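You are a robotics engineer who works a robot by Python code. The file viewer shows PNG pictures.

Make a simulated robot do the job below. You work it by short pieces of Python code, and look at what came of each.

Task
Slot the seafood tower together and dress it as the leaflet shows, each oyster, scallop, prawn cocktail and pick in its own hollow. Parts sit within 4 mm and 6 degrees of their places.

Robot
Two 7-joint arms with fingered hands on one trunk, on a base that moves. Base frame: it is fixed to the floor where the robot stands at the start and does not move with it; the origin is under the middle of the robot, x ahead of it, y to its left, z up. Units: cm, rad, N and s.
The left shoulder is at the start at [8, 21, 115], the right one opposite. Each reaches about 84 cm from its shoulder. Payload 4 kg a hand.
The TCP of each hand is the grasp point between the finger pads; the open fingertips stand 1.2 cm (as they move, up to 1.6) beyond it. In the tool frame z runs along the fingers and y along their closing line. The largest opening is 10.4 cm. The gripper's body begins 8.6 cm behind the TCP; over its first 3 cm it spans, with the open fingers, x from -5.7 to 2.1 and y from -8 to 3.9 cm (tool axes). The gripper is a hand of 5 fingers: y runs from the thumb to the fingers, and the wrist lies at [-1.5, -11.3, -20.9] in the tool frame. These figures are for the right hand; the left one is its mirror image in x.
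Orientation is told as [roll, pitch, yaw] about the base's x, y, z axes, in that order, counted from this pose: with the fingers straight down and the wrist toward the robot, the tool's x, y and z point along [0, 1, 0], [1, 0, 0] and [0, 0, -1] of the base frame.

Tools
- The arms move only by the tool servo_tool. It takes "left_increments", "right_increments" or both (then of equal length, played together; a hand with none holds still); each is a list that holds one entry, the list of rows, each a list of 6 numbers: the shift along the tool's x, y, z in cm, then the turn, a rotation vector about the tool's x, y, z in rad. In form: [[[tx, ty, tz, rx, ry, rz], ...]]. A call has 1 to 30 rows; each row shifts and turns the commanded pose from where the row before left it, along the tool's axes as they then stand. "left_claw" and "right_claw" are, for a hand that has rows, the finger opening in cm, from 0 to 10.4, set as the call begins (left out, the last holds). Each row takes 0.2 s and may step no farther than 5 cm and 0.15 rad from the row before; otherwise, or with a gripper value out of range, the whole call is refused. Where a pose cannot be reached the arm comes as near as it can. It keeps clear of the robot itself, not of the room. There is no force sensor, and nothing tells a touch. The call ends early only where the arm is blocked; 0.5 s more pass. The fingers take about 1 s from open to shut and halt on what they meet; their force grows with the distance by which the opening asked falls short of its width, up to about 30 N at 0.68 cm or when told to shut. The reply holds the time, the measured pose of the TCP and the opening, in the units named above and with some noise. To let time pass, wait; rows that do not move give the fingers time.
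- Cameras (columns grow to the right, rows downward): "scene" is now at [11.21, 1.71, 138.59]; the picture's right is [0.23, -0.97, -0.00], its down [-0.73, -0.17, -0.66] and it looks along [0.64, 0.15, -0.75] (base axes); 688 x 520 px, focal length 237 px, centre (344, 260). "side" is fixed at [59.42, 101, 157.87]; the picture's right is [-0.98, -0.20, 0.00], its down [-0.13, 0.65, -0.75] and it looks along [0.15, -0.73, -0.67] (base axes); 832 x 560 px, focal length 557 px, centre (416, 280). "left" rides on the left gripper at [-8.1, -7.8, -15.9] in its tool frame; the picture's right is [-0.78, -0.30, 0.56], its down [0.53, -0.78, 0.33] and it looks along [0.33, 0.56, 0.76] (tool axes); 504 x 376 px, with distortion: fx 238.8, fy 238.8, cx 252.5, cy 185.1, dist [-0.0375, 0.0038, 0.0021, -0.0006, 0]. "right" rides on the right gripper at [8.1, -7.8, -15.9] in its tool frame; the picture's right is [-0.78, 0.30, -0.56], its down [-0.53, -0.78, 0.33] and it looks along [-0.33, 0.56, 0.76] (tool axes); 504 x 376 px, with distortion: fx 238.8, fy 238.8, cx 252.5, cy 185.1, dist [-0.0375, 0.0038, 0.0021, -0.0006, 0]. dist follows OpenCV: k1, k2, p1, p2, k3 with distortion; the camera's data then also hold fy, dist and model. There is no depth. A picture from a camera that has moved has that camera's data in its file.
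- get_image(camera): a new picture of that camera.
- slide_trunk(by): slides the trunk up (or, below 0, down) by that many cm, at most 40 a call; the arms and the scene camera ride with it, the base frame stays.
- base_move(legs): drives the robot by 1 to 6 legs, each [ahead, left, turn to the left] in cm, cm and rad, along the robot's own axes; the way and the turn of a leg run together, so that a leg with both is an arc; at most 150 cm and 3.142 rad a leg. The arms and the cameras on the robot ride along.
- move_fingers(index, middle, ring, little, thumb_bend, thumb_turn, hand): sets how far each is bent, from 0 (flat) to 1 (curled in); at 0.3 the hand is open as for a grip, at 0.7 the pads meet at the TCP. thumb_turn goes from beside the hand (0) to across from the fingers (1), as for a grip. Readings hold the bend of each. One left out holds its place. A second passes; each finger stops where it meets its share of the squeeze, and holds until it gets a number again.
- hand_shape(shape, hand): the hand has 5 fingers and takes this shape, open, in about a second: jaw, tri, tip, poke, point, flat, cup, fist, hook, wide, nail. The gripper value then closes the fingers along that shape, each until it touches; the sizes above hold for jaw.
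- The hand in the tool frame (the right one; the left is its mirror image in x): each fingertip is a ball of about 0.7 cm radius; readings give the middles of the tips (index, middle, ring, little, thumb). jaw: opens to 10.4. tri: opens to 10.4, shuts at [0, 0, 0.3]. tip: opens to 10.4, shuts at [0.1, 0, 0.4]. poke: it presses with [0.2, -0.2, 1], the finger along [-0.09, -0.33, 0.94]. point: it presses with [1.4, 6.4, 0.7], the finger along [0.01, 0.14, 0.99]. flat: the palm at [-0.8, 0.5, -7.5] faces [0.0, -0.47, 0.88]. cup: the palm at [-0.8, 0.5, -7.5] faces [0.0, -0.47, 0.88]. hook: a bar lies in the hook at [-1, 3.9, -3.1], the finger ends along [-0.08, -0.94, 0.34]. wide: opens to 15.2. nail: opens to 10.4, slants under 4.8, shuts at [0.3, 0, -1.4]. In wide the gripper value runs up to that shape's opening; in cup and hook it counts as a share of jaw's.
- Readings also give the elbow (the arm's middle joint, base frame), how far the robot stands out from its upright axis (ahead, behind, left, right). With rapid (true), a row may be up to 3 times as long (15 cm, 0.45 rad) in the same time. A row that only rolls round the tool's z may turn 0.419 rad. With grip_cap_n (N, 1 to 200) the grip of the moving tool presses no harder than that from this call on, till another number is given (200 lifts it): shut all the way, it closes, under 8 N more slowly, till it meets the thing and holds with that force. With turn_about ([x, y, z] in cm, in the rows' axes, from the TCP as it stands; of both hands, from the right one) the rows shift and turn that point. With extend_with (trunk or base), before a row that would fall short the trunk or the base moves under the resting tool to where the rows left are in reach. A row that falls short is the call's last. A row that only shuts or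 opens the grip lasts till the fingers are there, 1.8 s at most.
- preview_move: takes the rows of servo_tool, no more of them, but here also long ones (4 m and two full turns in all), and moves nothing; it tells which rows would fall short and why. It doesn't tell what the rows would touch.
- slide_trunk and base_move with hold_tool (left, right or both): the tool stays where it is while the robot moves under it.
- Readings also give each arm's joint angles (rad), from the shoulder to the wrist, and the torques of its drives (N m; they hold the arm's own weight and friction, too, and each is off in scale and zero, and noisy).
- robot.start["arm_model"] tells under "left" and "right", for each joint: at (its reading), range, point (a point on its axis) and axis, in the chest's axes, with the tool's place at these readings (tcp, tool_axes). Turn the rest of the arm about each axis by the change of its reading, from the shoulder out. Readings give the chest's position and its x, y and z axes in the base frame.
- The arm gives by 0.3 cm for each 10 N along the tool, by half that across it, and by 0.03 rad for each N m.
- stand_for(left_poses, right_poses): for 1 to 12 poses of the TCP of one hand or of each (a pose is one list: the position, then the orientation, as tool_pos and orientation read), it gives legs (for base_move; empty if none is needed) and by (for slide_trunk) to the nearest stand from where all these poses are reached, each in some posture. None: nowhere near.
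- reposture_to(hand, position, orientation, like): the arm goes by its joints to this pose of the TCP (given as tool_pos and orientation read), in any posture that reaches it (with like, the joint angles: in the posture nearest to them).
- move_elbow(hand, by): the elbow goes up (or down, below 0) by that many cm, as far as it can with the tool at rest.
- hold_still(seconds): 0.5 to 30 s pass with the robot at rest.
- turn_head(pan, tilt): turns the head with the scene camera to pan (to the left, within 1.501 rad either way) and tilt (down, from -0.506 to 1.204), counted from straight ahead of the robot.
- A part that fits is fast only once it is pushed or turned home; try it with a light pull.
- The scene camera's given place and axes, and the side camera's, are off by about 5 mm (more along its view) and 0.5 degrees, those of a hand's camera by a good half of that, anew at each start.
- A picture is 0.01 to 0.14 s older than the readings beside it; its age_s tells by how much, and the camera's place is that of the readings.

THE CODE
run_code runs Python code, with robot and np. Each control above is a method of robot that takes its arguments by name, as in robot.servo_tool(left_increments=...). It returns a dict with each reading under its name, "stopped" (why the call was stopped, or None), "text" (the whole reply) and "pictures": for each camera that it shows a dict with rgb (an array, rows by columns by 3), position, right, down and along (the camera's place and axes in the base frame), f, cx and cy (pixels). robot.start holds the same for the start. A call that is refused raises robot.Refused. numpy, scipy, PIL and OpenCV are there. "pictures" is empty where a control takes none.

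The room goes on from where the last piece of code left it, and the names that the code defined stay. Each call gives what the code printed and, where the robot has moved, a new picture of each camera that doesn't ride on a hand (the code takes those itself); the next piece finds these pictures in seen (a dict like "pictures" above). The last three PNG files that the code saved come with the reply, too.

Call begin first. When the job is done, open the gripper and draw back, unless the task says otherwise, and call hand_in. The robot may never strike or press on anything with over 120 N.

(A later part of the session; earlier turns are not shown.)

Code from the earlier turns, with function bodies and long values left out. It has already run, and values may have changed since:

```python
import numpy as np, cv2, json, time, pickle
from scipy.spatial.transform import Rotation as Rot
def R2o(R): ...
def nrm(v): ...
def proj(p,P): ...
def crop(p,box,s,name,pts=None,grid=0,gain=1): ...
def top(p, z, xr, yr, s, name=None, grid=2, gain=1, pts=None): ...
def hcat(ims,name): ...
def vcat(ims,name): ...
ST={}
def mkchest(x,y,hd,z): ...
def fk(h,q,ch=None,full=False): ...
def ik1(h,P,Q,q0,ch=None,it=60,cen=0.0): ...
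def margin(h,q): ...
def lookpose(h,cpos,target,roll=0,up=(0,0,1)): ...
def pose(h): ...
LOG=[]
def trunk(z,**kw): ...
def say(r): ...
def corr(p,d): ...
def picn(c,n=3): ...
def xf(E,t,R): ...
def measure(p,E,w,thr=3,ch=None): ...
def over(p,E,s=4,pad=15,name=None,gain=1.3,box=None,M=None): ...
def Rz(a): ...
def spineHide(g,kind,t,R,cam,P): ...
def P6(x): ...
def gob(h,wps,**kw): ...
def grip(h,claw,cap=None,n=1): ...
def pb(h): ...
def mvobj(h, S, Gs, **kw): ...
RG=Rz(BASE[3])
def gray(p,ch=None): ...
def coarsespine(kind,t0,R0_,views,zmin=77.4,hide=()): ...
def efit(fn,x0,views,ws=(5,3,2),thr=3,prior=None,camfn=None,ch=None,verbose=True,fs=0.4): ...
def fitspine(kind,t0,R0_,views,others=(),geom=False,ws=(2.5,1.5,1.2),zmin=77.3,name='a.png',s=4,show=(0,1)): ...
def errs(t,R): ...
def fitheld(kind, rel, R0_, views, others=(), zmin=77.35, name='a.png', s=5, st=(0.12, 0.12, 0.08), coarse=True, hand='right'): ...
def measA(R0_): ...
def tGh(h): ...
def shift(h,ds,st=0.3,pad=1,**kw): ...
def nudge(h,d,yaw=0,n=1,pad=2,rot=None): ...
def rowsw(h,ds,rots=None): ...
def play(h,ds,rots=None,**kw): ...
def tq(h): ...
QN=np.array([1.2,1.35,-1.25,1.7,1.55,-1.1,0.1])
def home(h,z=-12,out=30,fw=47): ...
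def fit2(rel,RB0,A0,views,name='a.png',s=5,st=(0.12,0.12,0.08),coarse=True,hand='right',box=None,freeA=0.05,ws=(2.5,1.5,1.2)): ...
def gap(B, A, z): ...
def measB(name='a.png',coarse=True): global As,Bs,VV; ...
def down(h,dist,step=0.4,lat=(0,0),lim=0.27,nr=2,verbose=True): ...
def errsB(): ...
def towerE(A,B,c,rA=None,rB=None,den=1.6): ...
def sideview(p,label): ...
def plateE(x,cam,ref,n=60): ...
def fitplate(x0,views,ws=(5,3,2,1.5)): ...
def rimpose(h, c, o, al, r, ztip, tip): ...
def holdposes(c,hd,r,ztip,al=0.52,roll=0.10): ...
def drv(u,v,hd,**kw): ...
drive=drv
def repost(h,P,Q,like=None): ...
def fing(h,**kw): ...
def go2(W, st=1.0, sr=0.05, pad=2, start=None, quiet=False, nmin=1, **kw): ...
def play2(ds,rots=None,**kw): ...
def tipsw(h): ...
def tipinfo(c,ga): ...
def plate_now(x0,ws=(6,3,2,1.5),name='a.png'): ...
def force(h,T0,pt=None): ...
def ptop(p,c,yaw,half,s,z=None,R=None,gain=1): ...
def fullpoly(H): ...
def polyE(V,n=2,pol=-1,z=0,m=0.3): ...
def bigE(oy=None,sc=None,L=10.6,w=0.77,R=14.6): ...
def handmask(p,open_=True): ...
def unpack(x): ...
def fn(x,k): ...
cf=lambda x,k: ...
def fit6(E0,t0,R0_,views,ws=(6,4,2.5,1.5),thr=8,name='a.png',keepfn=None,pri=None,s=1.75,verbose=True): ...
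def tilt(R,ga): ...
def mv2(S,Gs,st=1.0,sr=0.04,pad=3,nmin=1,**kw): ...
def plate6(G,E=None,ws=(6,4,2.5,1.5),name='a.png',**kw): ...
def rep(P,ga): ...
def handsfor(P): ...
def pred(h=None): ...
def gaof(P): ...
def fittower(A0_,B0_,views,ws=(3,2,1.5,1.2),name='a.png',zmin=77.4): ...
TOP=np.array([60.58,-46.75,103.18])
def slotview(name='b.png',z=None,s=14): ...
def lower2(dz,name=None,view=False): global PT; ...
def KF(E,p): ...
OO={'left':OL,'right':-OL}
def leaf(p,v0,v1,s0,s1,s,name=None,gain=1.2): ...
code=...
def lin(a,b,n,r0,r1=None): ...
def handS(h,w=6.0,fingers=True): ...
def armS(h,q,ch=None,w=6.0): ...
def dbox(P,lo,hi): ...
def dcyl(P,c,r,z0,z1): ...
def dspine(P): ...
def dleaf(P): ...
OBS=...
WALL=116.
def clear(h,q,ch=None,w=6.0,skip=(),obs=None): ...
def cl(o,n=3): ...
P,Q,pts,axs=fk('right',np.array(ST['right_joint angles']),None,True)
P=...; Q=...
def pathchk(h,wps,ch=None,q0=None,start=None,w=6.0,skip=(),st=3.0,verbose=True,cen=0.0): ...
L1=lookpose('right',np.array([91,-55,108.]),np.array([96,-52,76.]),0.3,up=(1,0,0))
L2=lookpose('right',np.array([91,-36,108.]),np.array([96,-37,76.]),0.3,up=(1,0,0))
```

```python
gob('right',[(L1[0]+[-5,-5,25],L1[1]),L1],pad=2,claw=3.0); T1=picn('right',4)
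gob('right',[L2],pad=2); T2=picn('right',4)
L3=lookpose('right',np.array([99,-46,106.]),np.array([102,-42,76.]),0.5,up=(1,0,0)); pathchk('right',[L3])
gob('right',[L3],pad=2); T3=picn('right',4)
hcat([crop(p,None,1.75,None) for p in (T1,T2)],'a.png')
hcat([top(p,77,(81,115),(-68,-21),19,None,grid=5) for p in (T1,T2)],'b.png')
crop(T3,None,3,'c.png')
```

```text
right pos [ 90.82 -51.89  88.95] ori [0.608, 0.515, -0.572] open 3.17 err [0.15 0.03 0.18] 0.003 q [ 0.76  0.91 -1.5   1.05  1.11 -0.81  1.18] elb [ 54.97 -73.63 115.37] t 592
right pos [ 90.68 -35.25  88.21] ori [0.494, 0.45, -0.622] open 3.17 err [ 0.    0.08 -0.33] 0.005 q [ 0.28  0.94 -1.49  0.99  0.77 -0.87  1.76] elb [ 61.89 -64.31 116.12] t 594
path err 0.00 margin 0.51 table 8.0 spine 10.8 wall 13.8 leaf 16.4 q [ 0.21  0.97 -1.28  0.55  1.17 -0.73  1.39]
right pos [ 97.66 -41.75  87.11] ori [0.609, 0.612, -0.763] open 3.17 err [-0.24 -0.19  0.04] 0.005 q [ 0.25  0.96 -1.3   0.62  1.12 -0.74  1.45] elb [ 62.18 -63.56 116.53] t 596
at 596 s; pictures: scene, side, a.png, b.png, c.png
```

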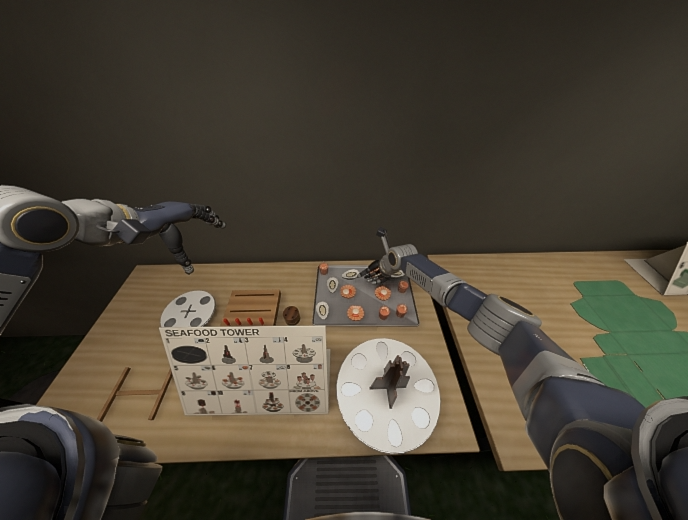

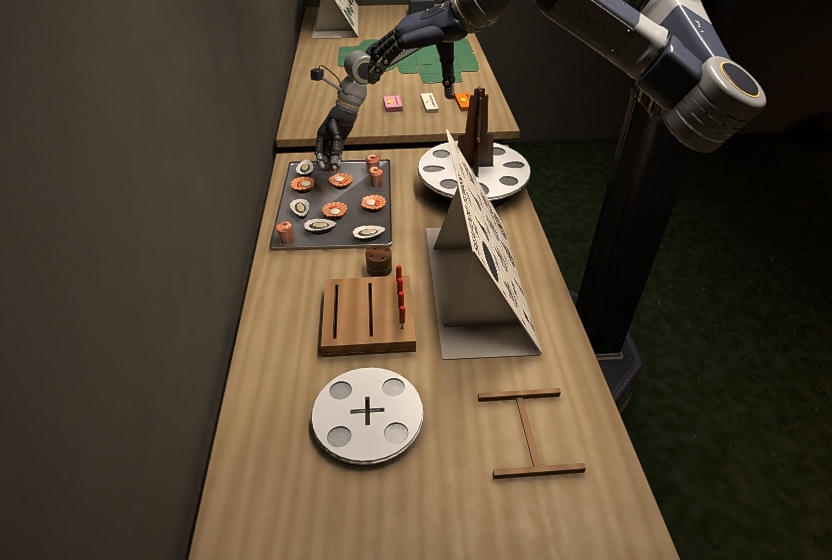

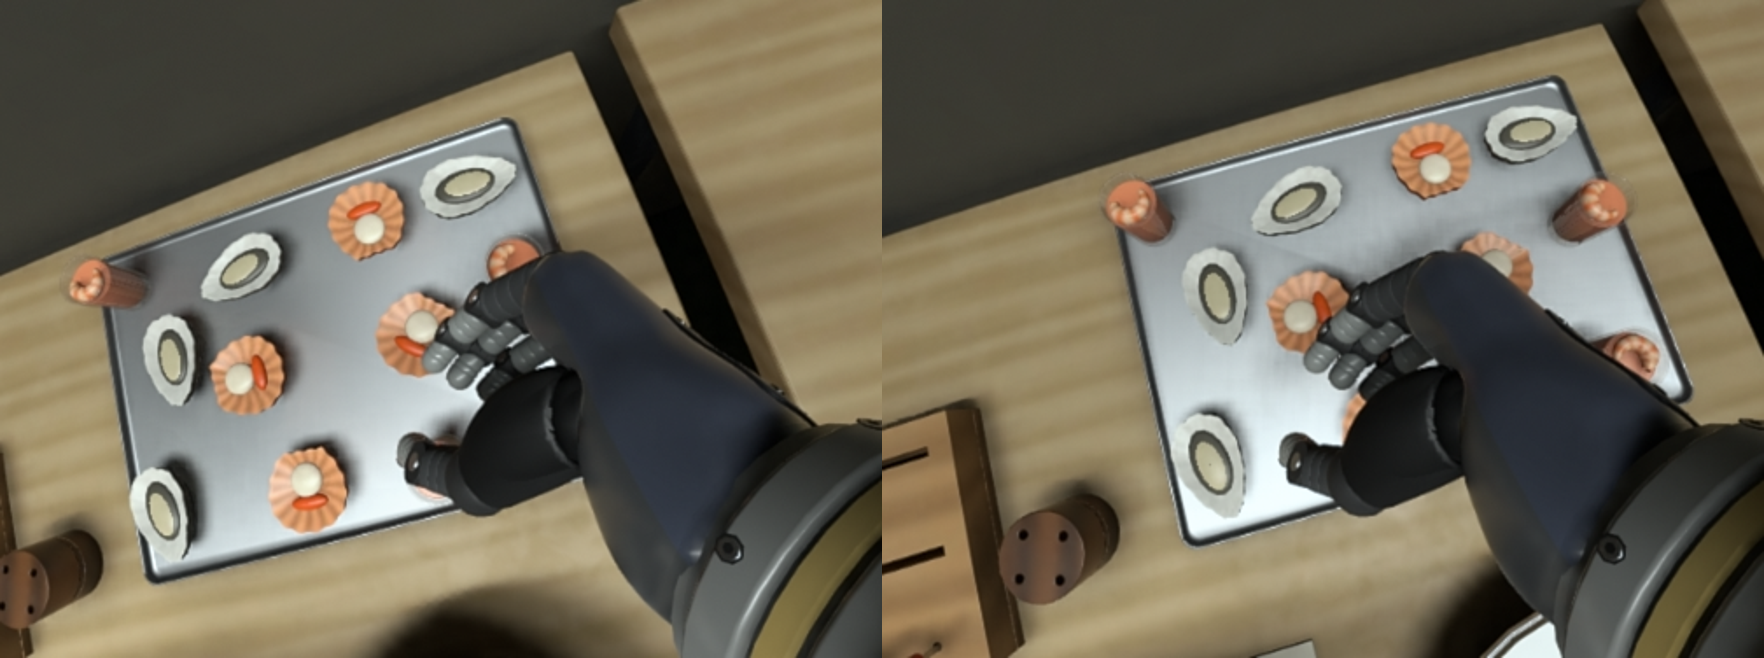

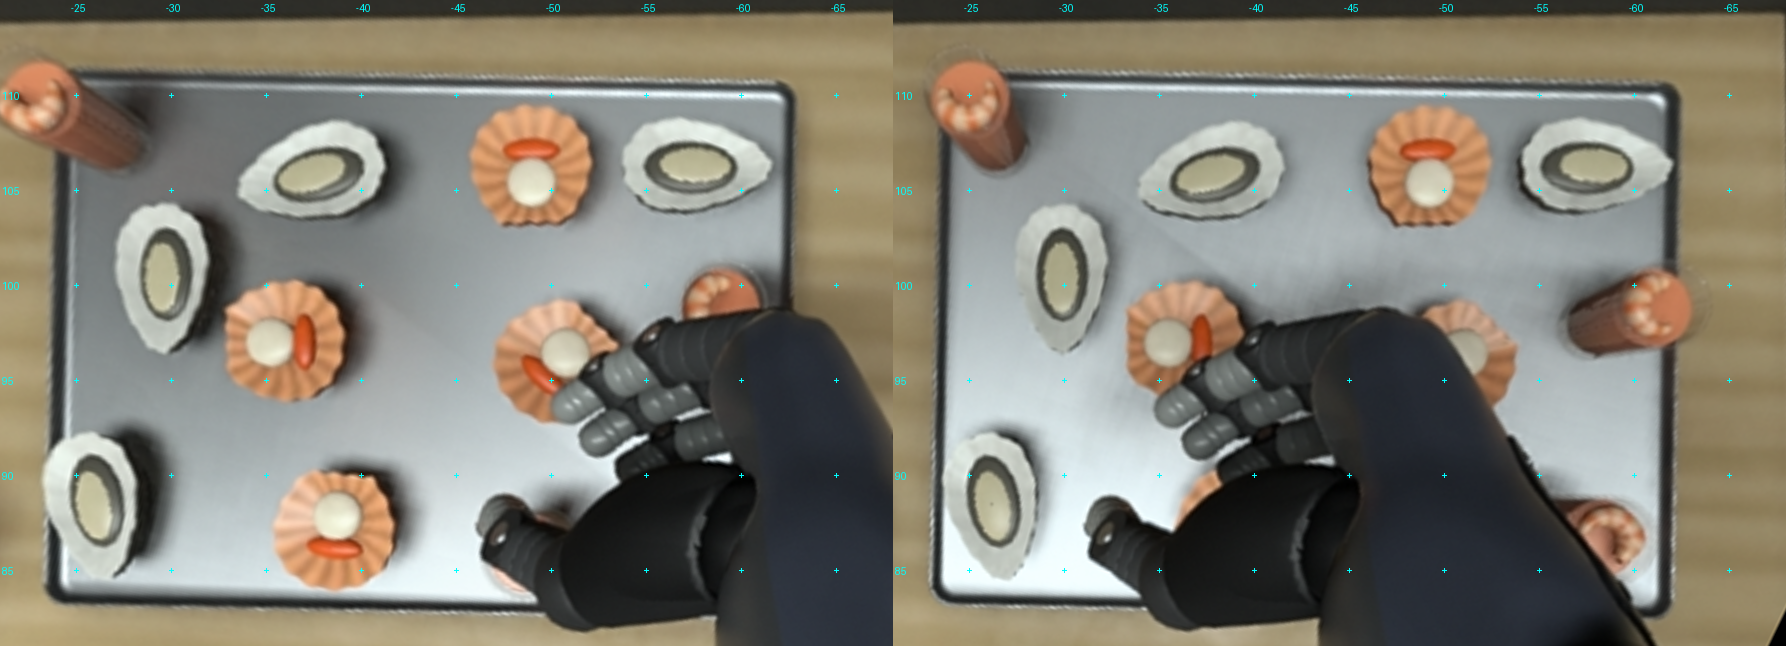

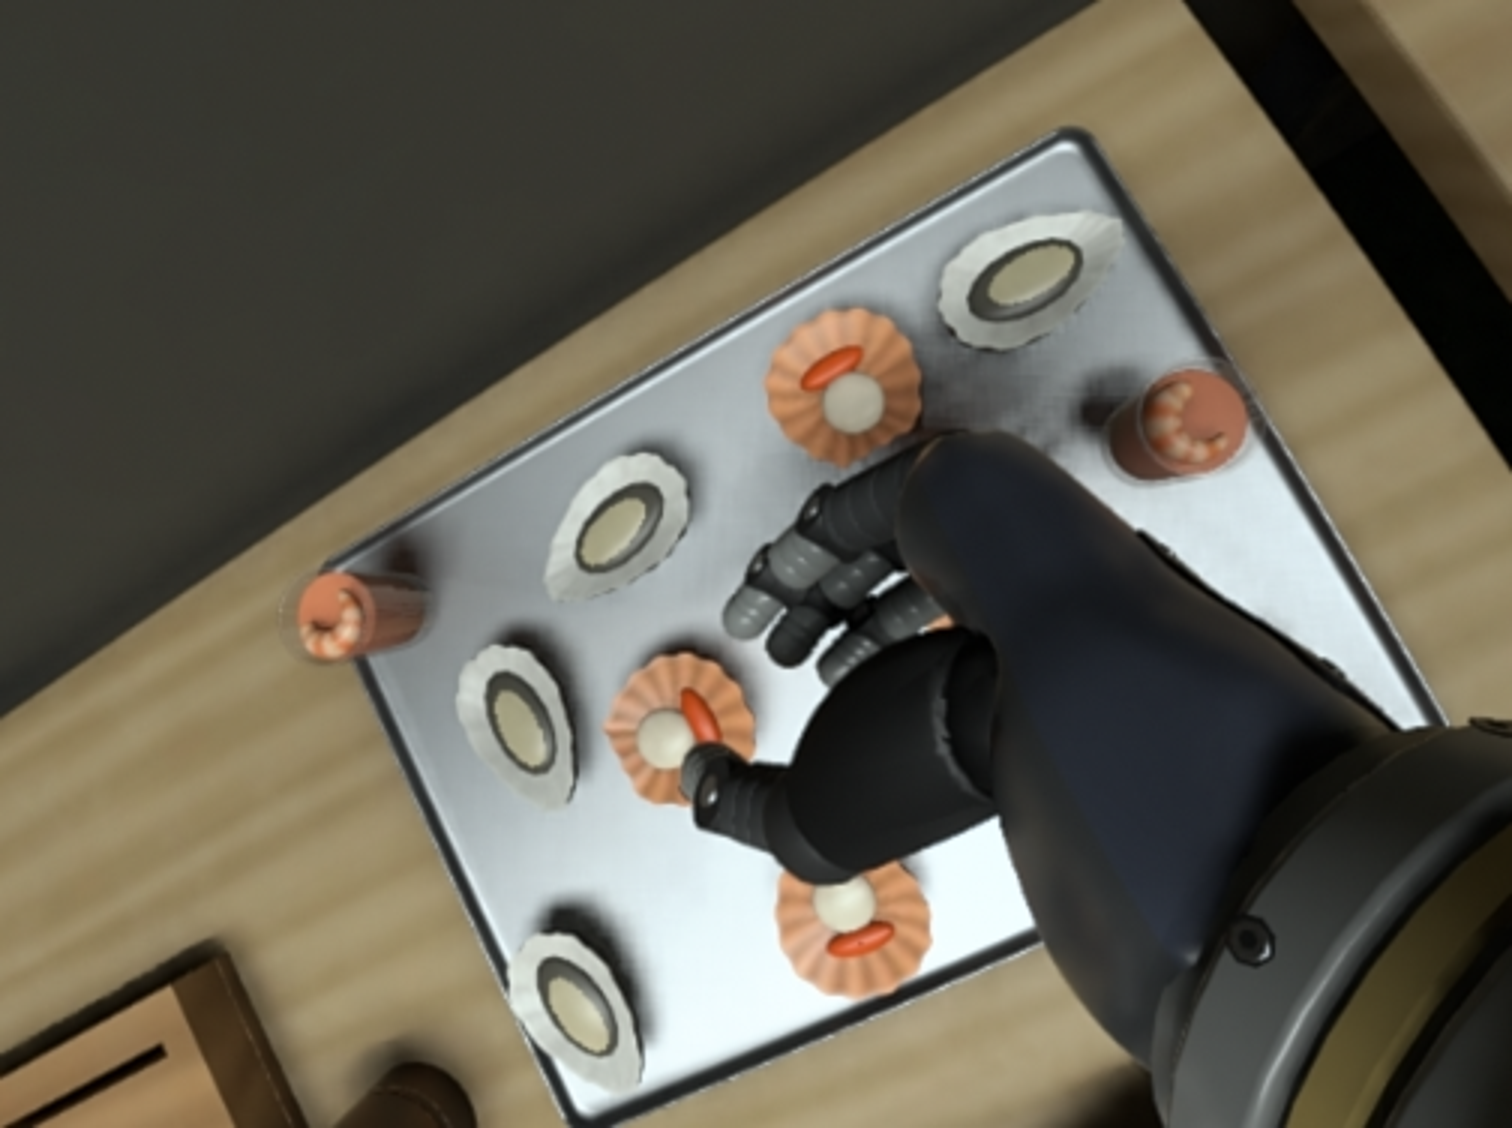

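```python
# local frame: x from the pointed/hinge end toward the broad end
OY=[[88.4,-26.1,0.15],[100.3,-29.7,0.0],[105.8,-37.6,-1.30],[106.1,-57.4,1.55]]
SC=[[87.2,-38.6,np.pi],[97.1,-36.2,-1.57],[106.1,-48.9,0.0],[96.0,-50.4,2.38]]
def loc(p,c,z,half=4.6,s=48,gain=1): return ptop(p,[c[0],c[1],z],c[2],half,s,gain=gain)
vcat([hcat([loc(p,c,77.5) for c in OY],None) for p in (T1,T2,T3)],'a.png')
vcat([hcat([loc(p,c,77.0) for c in SC],None) for p in (T1,T2,T3)],'b.png')
crop(picn('side',6),(262,145,402,255),12,'c.png',gain=1.2)
```

```text
at 596 s; pictures: a.png, b.png, c.png
```

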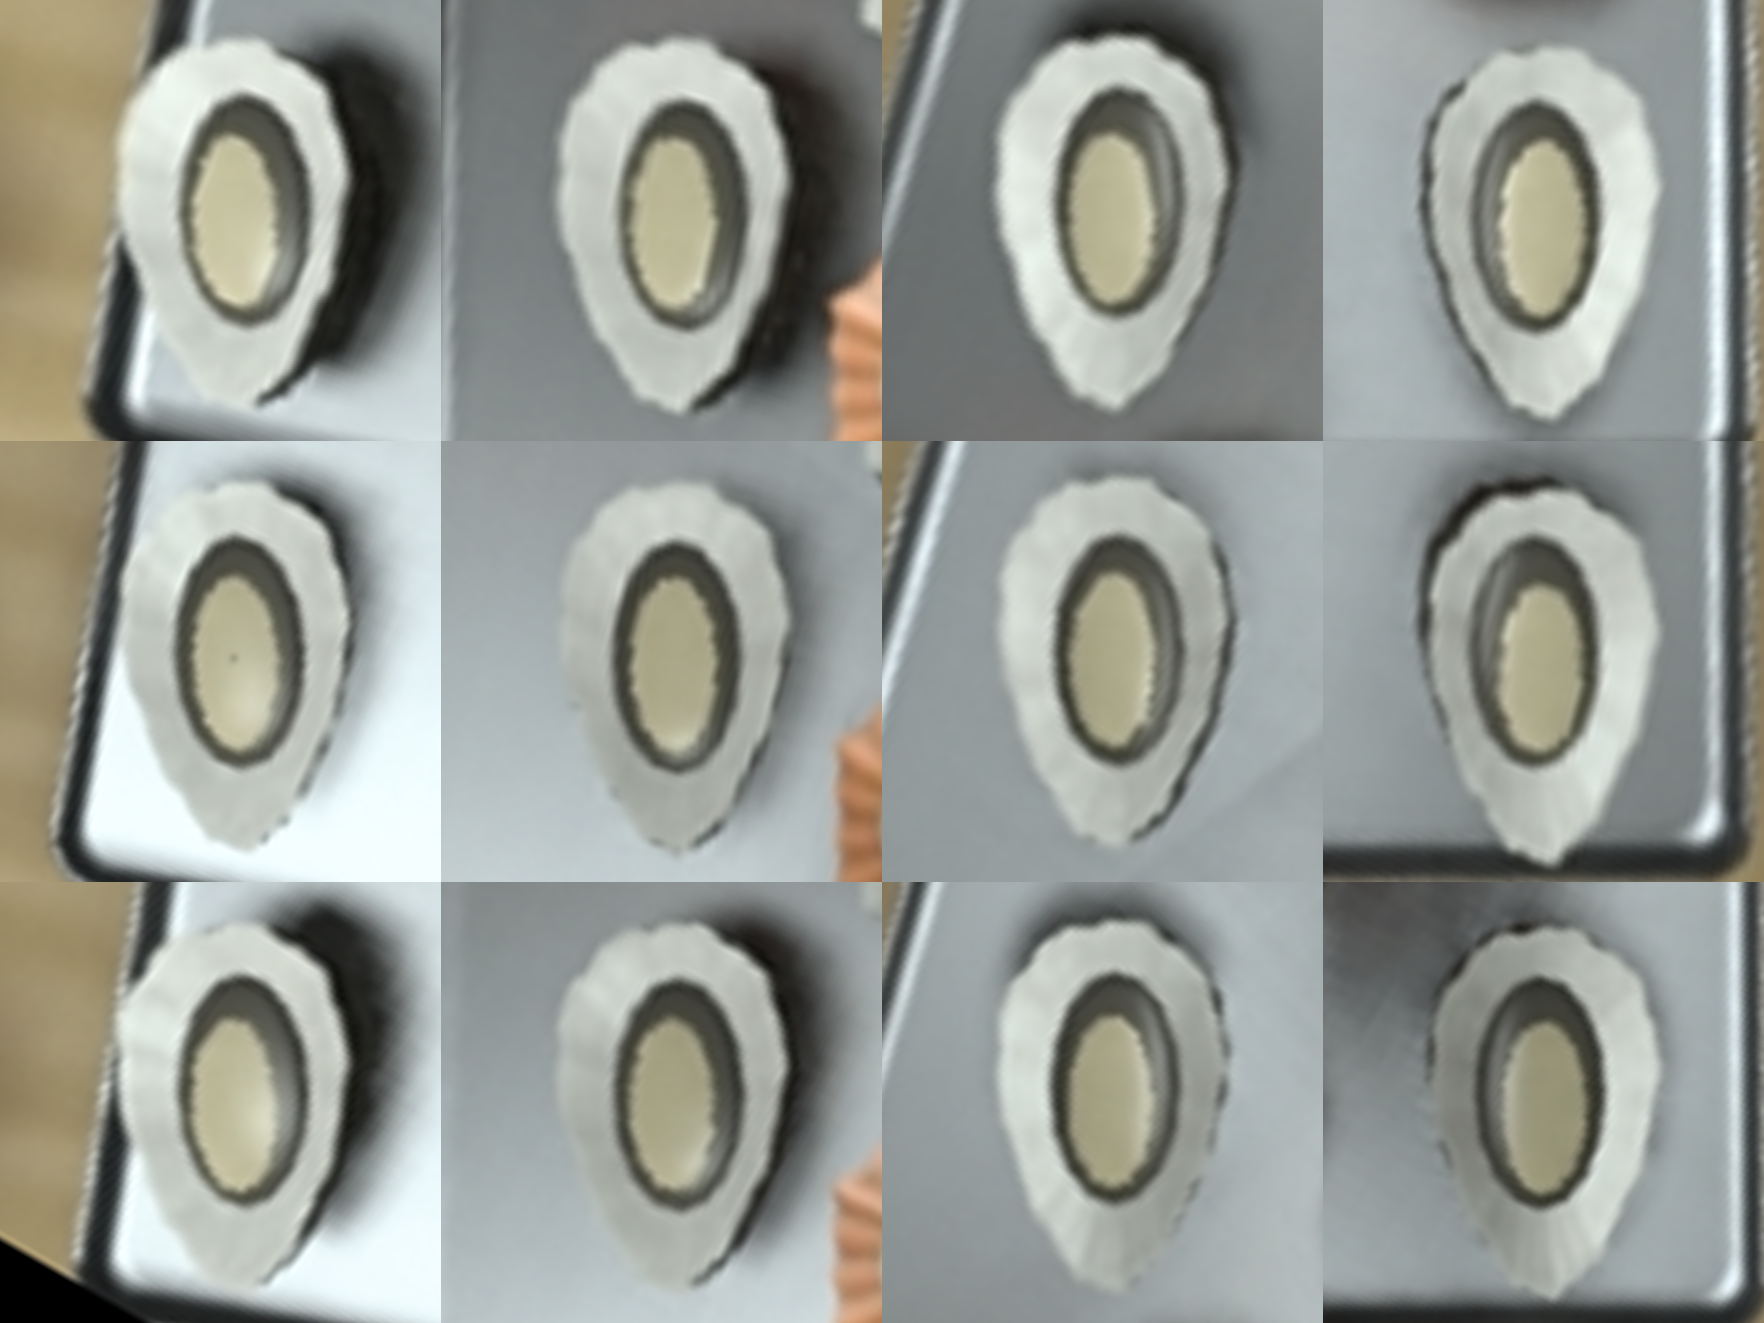

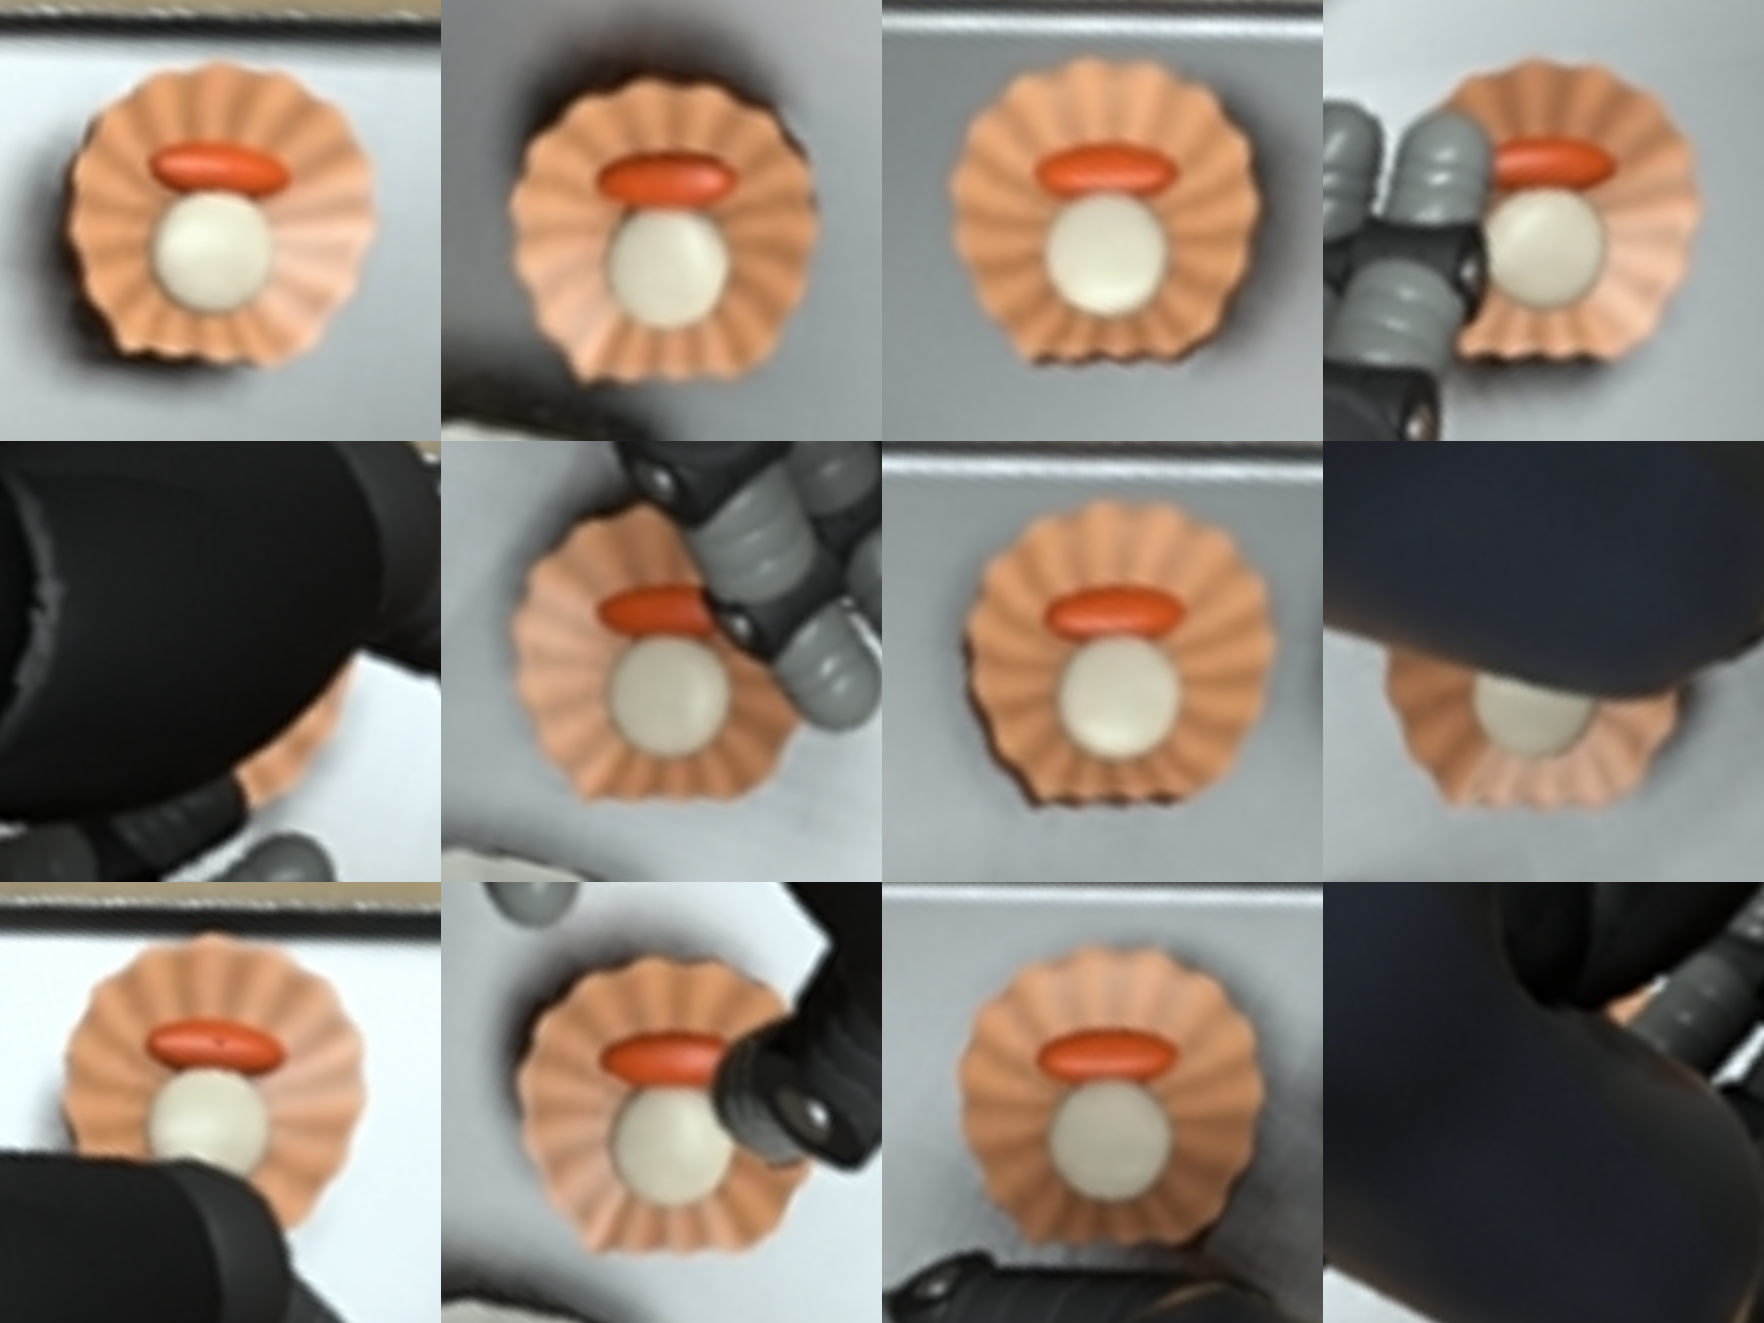

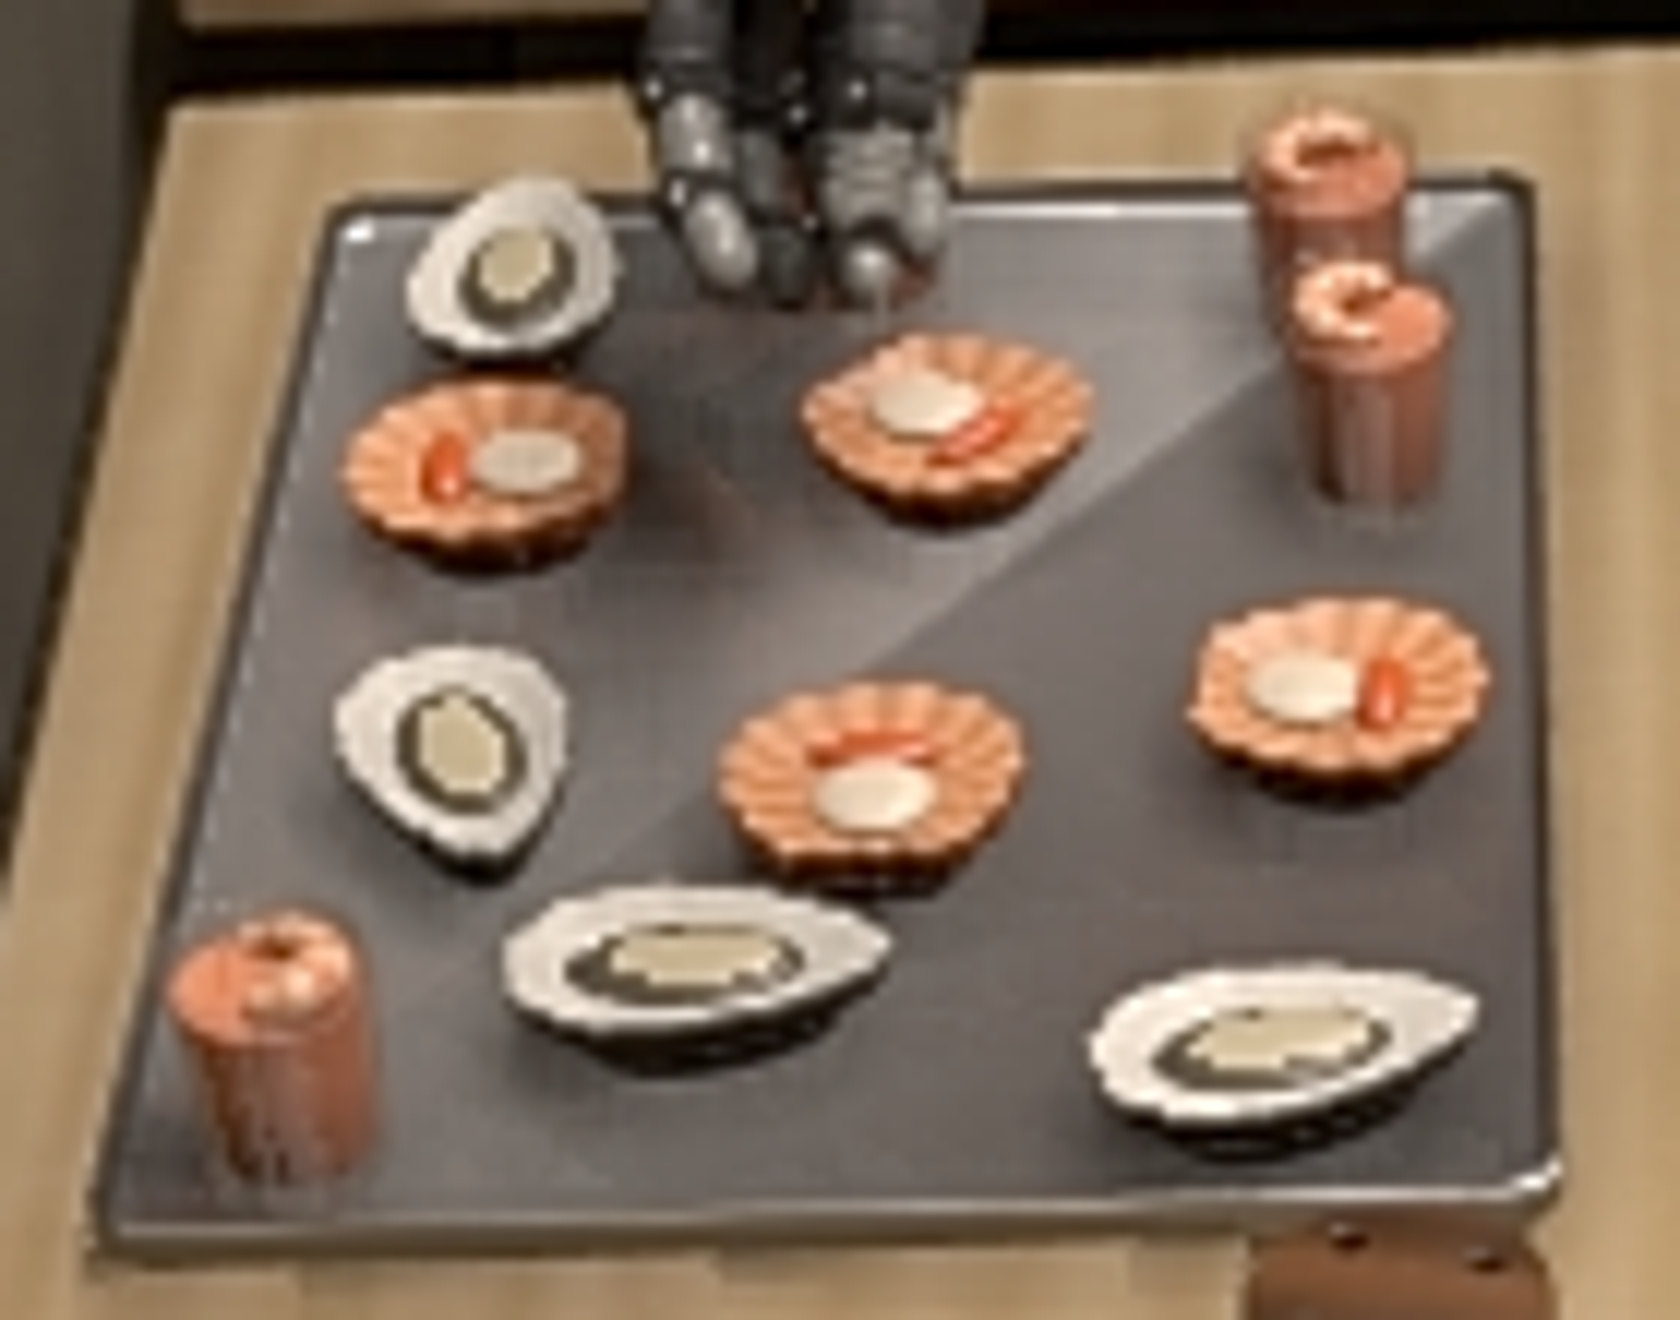

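```python
code='''
if 'measure1' not in globals(): measure1=measure
CHS=[None,[1,0,-1],[0,1,0],[0,0,1],[.7,.3,-1]]
def measure(p,E,w,thr=3,ch=None):
    if E.shape[1]<11: return measure1(p,E,w,thr,ch)
    q=np.zeros((len(E),2)); n=q.copy(); ok=np.zeros(len(E),bool)
    for c in np.unique(E[:,10]):
        i=E[:,10]==c; q[i],n[i],ok[i]=measure1(p,E[i],w,thr,CHS[int(c)])
    return q,n,ok
def curveE(V,z,pol,c):
    T=np.roll(V,-1,0)-np.roll(V,1,0); T/=np.linalg.norm(T,axis=1)[:,None]; n=len(V)
    return np.c_[V,np.full(n,z),T,np.zeros(n),T[:,1],-T[:,0],np.zeros(n),np.full(n,pol),np.full(n,c)]
def ell(x0,y0,a,b,n):
    t=np.linspace(0,2*np.pi,n,endpoint=False); return np.c_[x0+a*np.cos(t),y0+b*np.sin(t)]
def oyOut(d):
    t=np.linspace(0,2*np.pi,len(d),endpoint=False); V=np.c_[3.85*np.cos(t),2.33*np.sin(t)*(1+0.22*np.cos(t))]
    return V*(1+d/np.linalg.norm(V,axis=1))[:,None]
def scOut(d):
    t=np.linspace(0,2*np.pi,len(d),endpoint=False); V=np.c_[3.45*np.cos(t)-0.3,3.1*np.sin(t)*(1+0.08*np.cos(t))]; V[:,0]=np.maximum(V[:,0],-3.1)
    return V*(1+d/np.linalg.norm(V,axis=1))[:,None]
def oyE(g): return np.vstack([curveE(oyOut(g[10:]),0,-1,0),curveE(ell(g[0],g[1],g[2],g[3],28),g[4],1,0),curveE(ell(g[5],g[6],g[7],g[8],20),g[9],-1,0)])
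def scE(g):
    m=curveE(ell(g[0],g[1],g[2],g[3],24),g[4],-1,3); r=curveE(ell(g[5],g[6],g[7],g[8],24),g[9],1,2); r=r[(r[:,0]>g[5]-0.2)|(np.abs(r[:,1])>0.9)]
    return np.vstack([curveE(scOut(g[10:]),0,-1,1),m,r])
'''
open('/workdir/f.py','w').write(code); exec(code)
def mask2(p):
    # hand silhouette for a hand camera, with fingertips from the readings
    m=np.ones(p['rgb'].shape[:2],np.uint8); h=p['cam']; s=1 if h=='right' else -1
    poly=np.array([[268,165],[296,148],[312,139],[345,139],[385,176],[465,238],[504,235],[504,376],[375,376],[335,282],[300,286],[262,296],[258,255],[275,222]])
    if h=='left': poly=np.c_[504-poly[:,0],poly[:,1]]
    cv2.fillPoly(m,[poly],0); t,R=p['tool']; T=np.array(p['st'][h+'_fingertips']); q=proj(p,T@R.T+t)
    for i in range(5):
        root=np.array([285,175]) if i==0 else (np.array([300,200]) if i<4 else np.array([280,268]))
        if h=='left': root=np.array([504-root[0],root[1]])
        cv2.line(m,tuple(int(v) for v in q[i]),tuple(int(v) for v in root),0,26 if i<4 else 32)
    return m
TVW=[T1,T2,T3]
for p in TVW: p['mask']=mask2(p)
def fitshape(Ef,g0,items,z0,views,ws,thr=5):
    n=len(views); ng=len(g0); ni=len(items); sig=np.tile([.045]*3+[.001]*3,n); it=np.array(items)
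    def fn(x,k):
        E=Ef(g0+x[:ng]); return np.vstack([xf(E,[it[i,0]+x[ng+1+3*i],it[i,1]+x[ng+2+3*i],z0+x[ng]],Rz(it[i,2]+x[ng+3+3*i])) for i in range(ni)])
    o=ng+1+3*ni; cf=lambda x,k:corr(views[k],x[o+6*k:o+6+6*k])
    x=efit(fn,np.zeros(o+6*n),views,ws=ws,thr=thr,camfn=cf,prior=lambda x:np.r_[x[o:]/sig*0.6,x[10:ng]*1.5,x[:10]*0.5,x[1]*30,x[6]*30])
    return g0+x[:ng],z0+x[ng],it+x[ng+1:o].reshape(-1,3),[cf(x,k) for k in range(n)]
gO0=np.r_[0.15,0,2.4,1.3,-0.35,-0.05,0,1.85,0.9,0.1,np.zeros(48)]
gO,zO,OYp,cO=fitshape(oyE,gO0,OY,77.55,TVW,(3,2,1.5,1.2)); print(gO[:10],zO,OYp); V=oyOut(gO[10:]); print(V.min(0),V.max(0))
gS0=np.r_[-0.75,0,1.25,1.25,0,0.95,0,0.58,1.45,-0.1,np.zeros(72)]
SC[0][2]=np.pi-0.08; SC[1][0:2]=[97.1,-36.0]
gS,zS,SCp,cS=fitshape(scE,gS0,SC,77.45,TVW,(4,3,2,1.5,1.2),thr=8); print(gS[:10],zS,SCp); V=scOut(gS[10:]); print(V.min(0),V.max(0))
def ov(c,E,it,z,s=8): return over(c,xf(E,[it[0],it[1],z],Rz(it[2])),s,pad=4,gain=1.1)
vcat([hcat([ov(cO[k],oyE(gO),OYp[i],zO,7) for i in range(4)],None) for k in(0,2)]+[hcat([ov(cS[0],scE(gS),SCp[i],zS,7) for i in range(4)],None)],'a.png')
```

```text
fit n [380, 353, 344] mad [0.09 0.1  0.09]
[ 0.23 -0.    2.43  1.37 -0.32  0.    0.    1.78  0.88 -0.06] 77.49781808436583 [[ 88.41 -26.37   0.18]
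 [100.27 -29.91   0.01]
 [105.66 -37.68  -1.3 ]
 [106.1  -57.58   1.55]]
[-3.93 -2.4 ] [3.76 2.34]
fit n [423, 247, 284] mad [0.12 0.14 0.12]
[-0.88 -0.    1.22  1.18 -0.13  0.83  0.    0.62  1.46 -0.26] 77.46596457031546 [[ 87.02 -38.86   3.04]
 [ 96.92 -36.36  -1.54]
 [106.13 -49.05   0.03]
 [ 95.78 -50.23   2.38]]
[-3.08 -3.11] [3.02 3.11]
at 596 s; pictures: a.png
```

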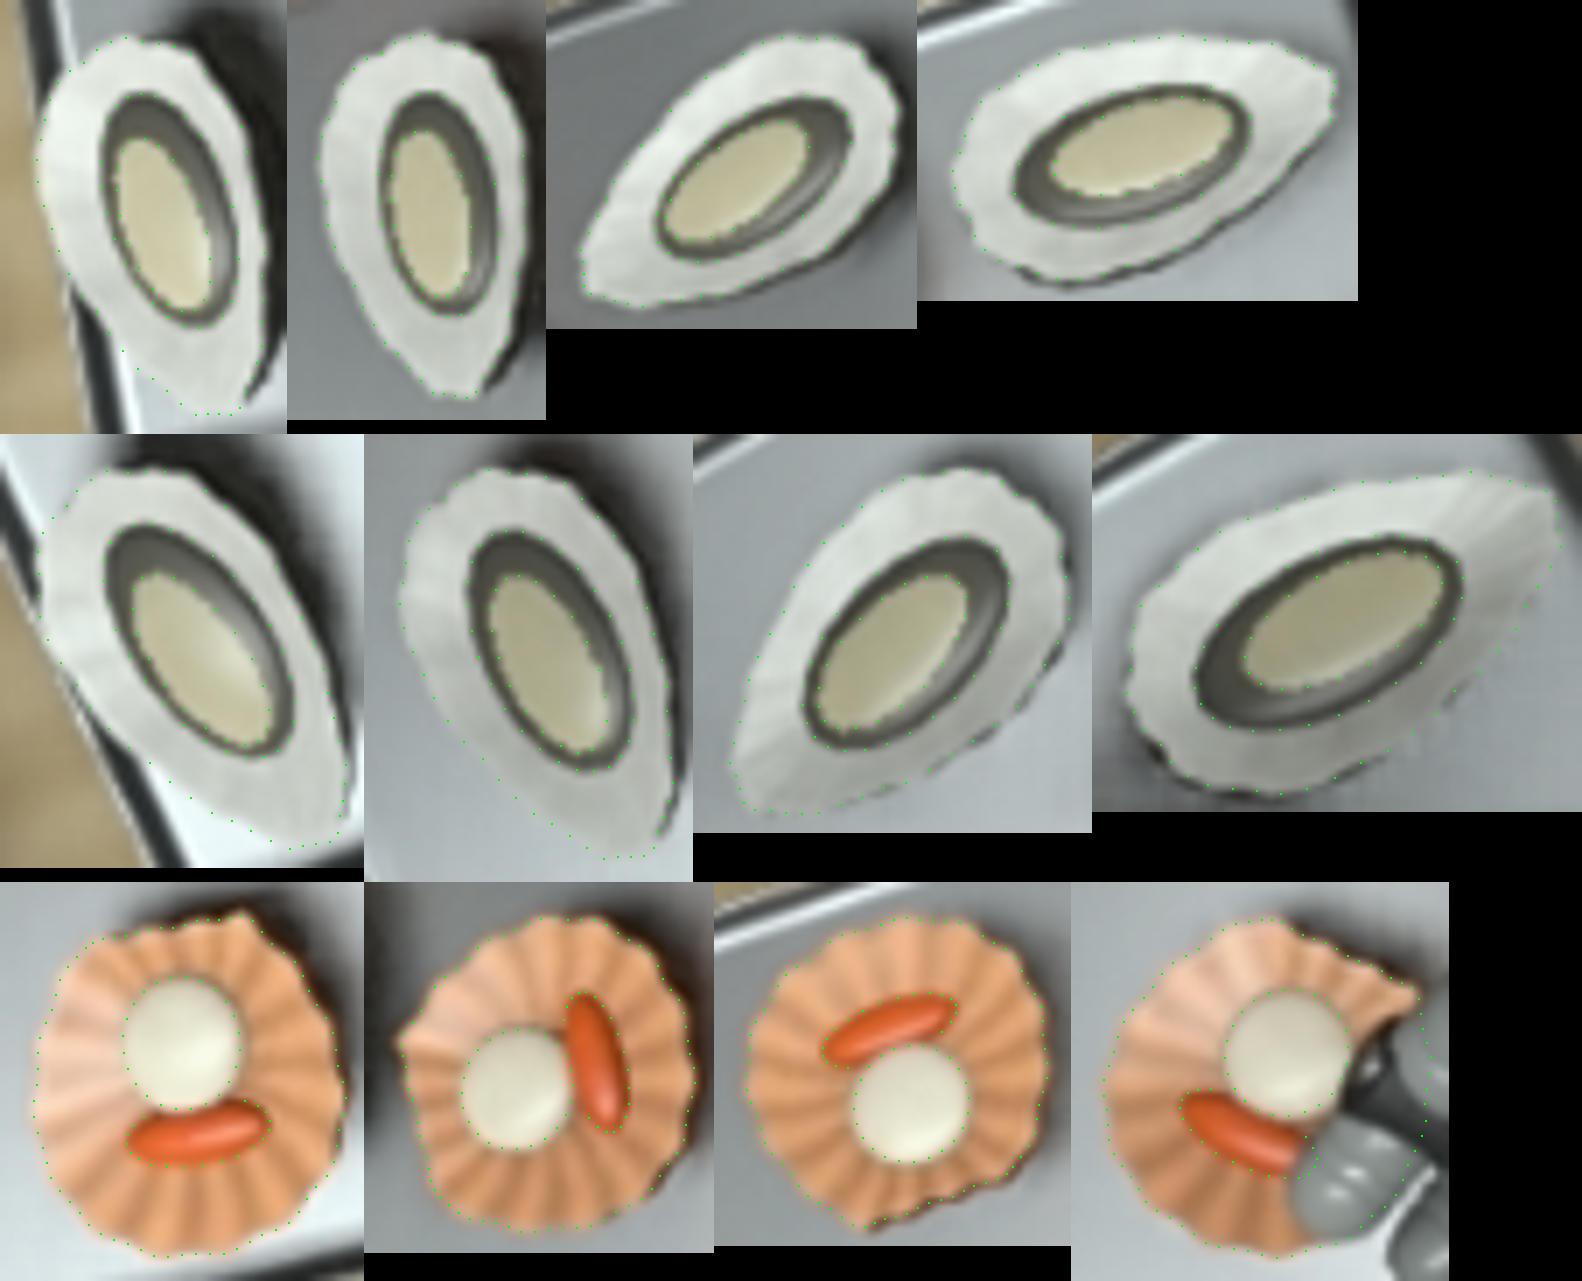

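```python
GV=[p for p in LOG if p['cam']=='right' and p['st']['time_s']>545 and p['st']['time_s']<563 and 'mask' in p]; print([(p['id'],p['position']) for p in GV])
Ga=GV[-1]; Gb=[p for p in GV if abs(p['position'][2]-112.2)<1.5][0]
hcat([crop(Ga,(50,0,250,120),5,None,grid=20),crop(Gb,(110,30,240,120),6,None,grid=20)],'a.png')
hcat([crop(T2,(115,90,175,150),7,None,grid=10),crop(T3,(85,175,150,235),7,None,grid=10),crop(T2,(375,90,440,150),7,None,grid=10),crop(T3,(360,110,425,170),7,None,grid=10)],'b.png')
```

```text
[(244, array([ 76.9 , -49.3 , 118.04])), (246, array([ 76.86, -49.31, 115.18])), (248, array([ 76.86, -49.29, 112.2 ])), (250, array([ 76.95, -49.29, 110.  ])), (252, array([ 76.9 , -49.25, 109.4 ])), (254, array([ 76.94, -49.18, 108.81])), (256, array([ 76.85, -49.32, 106.33])), (258, array([ 76.91, -49.32, 103.38])), (260, array([ 76.86, -49.33, 101.38])), (262, array([ 76.96, -49.27, 100.3 ])), (264, array([ 76.92, -49.33,  99.85])), (266, array([ 76.91, -49.26,  99.38])), (268, array([ 76.93, -49.23,  99.28])), (270, array([ 79.51, -51.85,  98.47]))]
at 596 s; pictures: a.png, b.png
```

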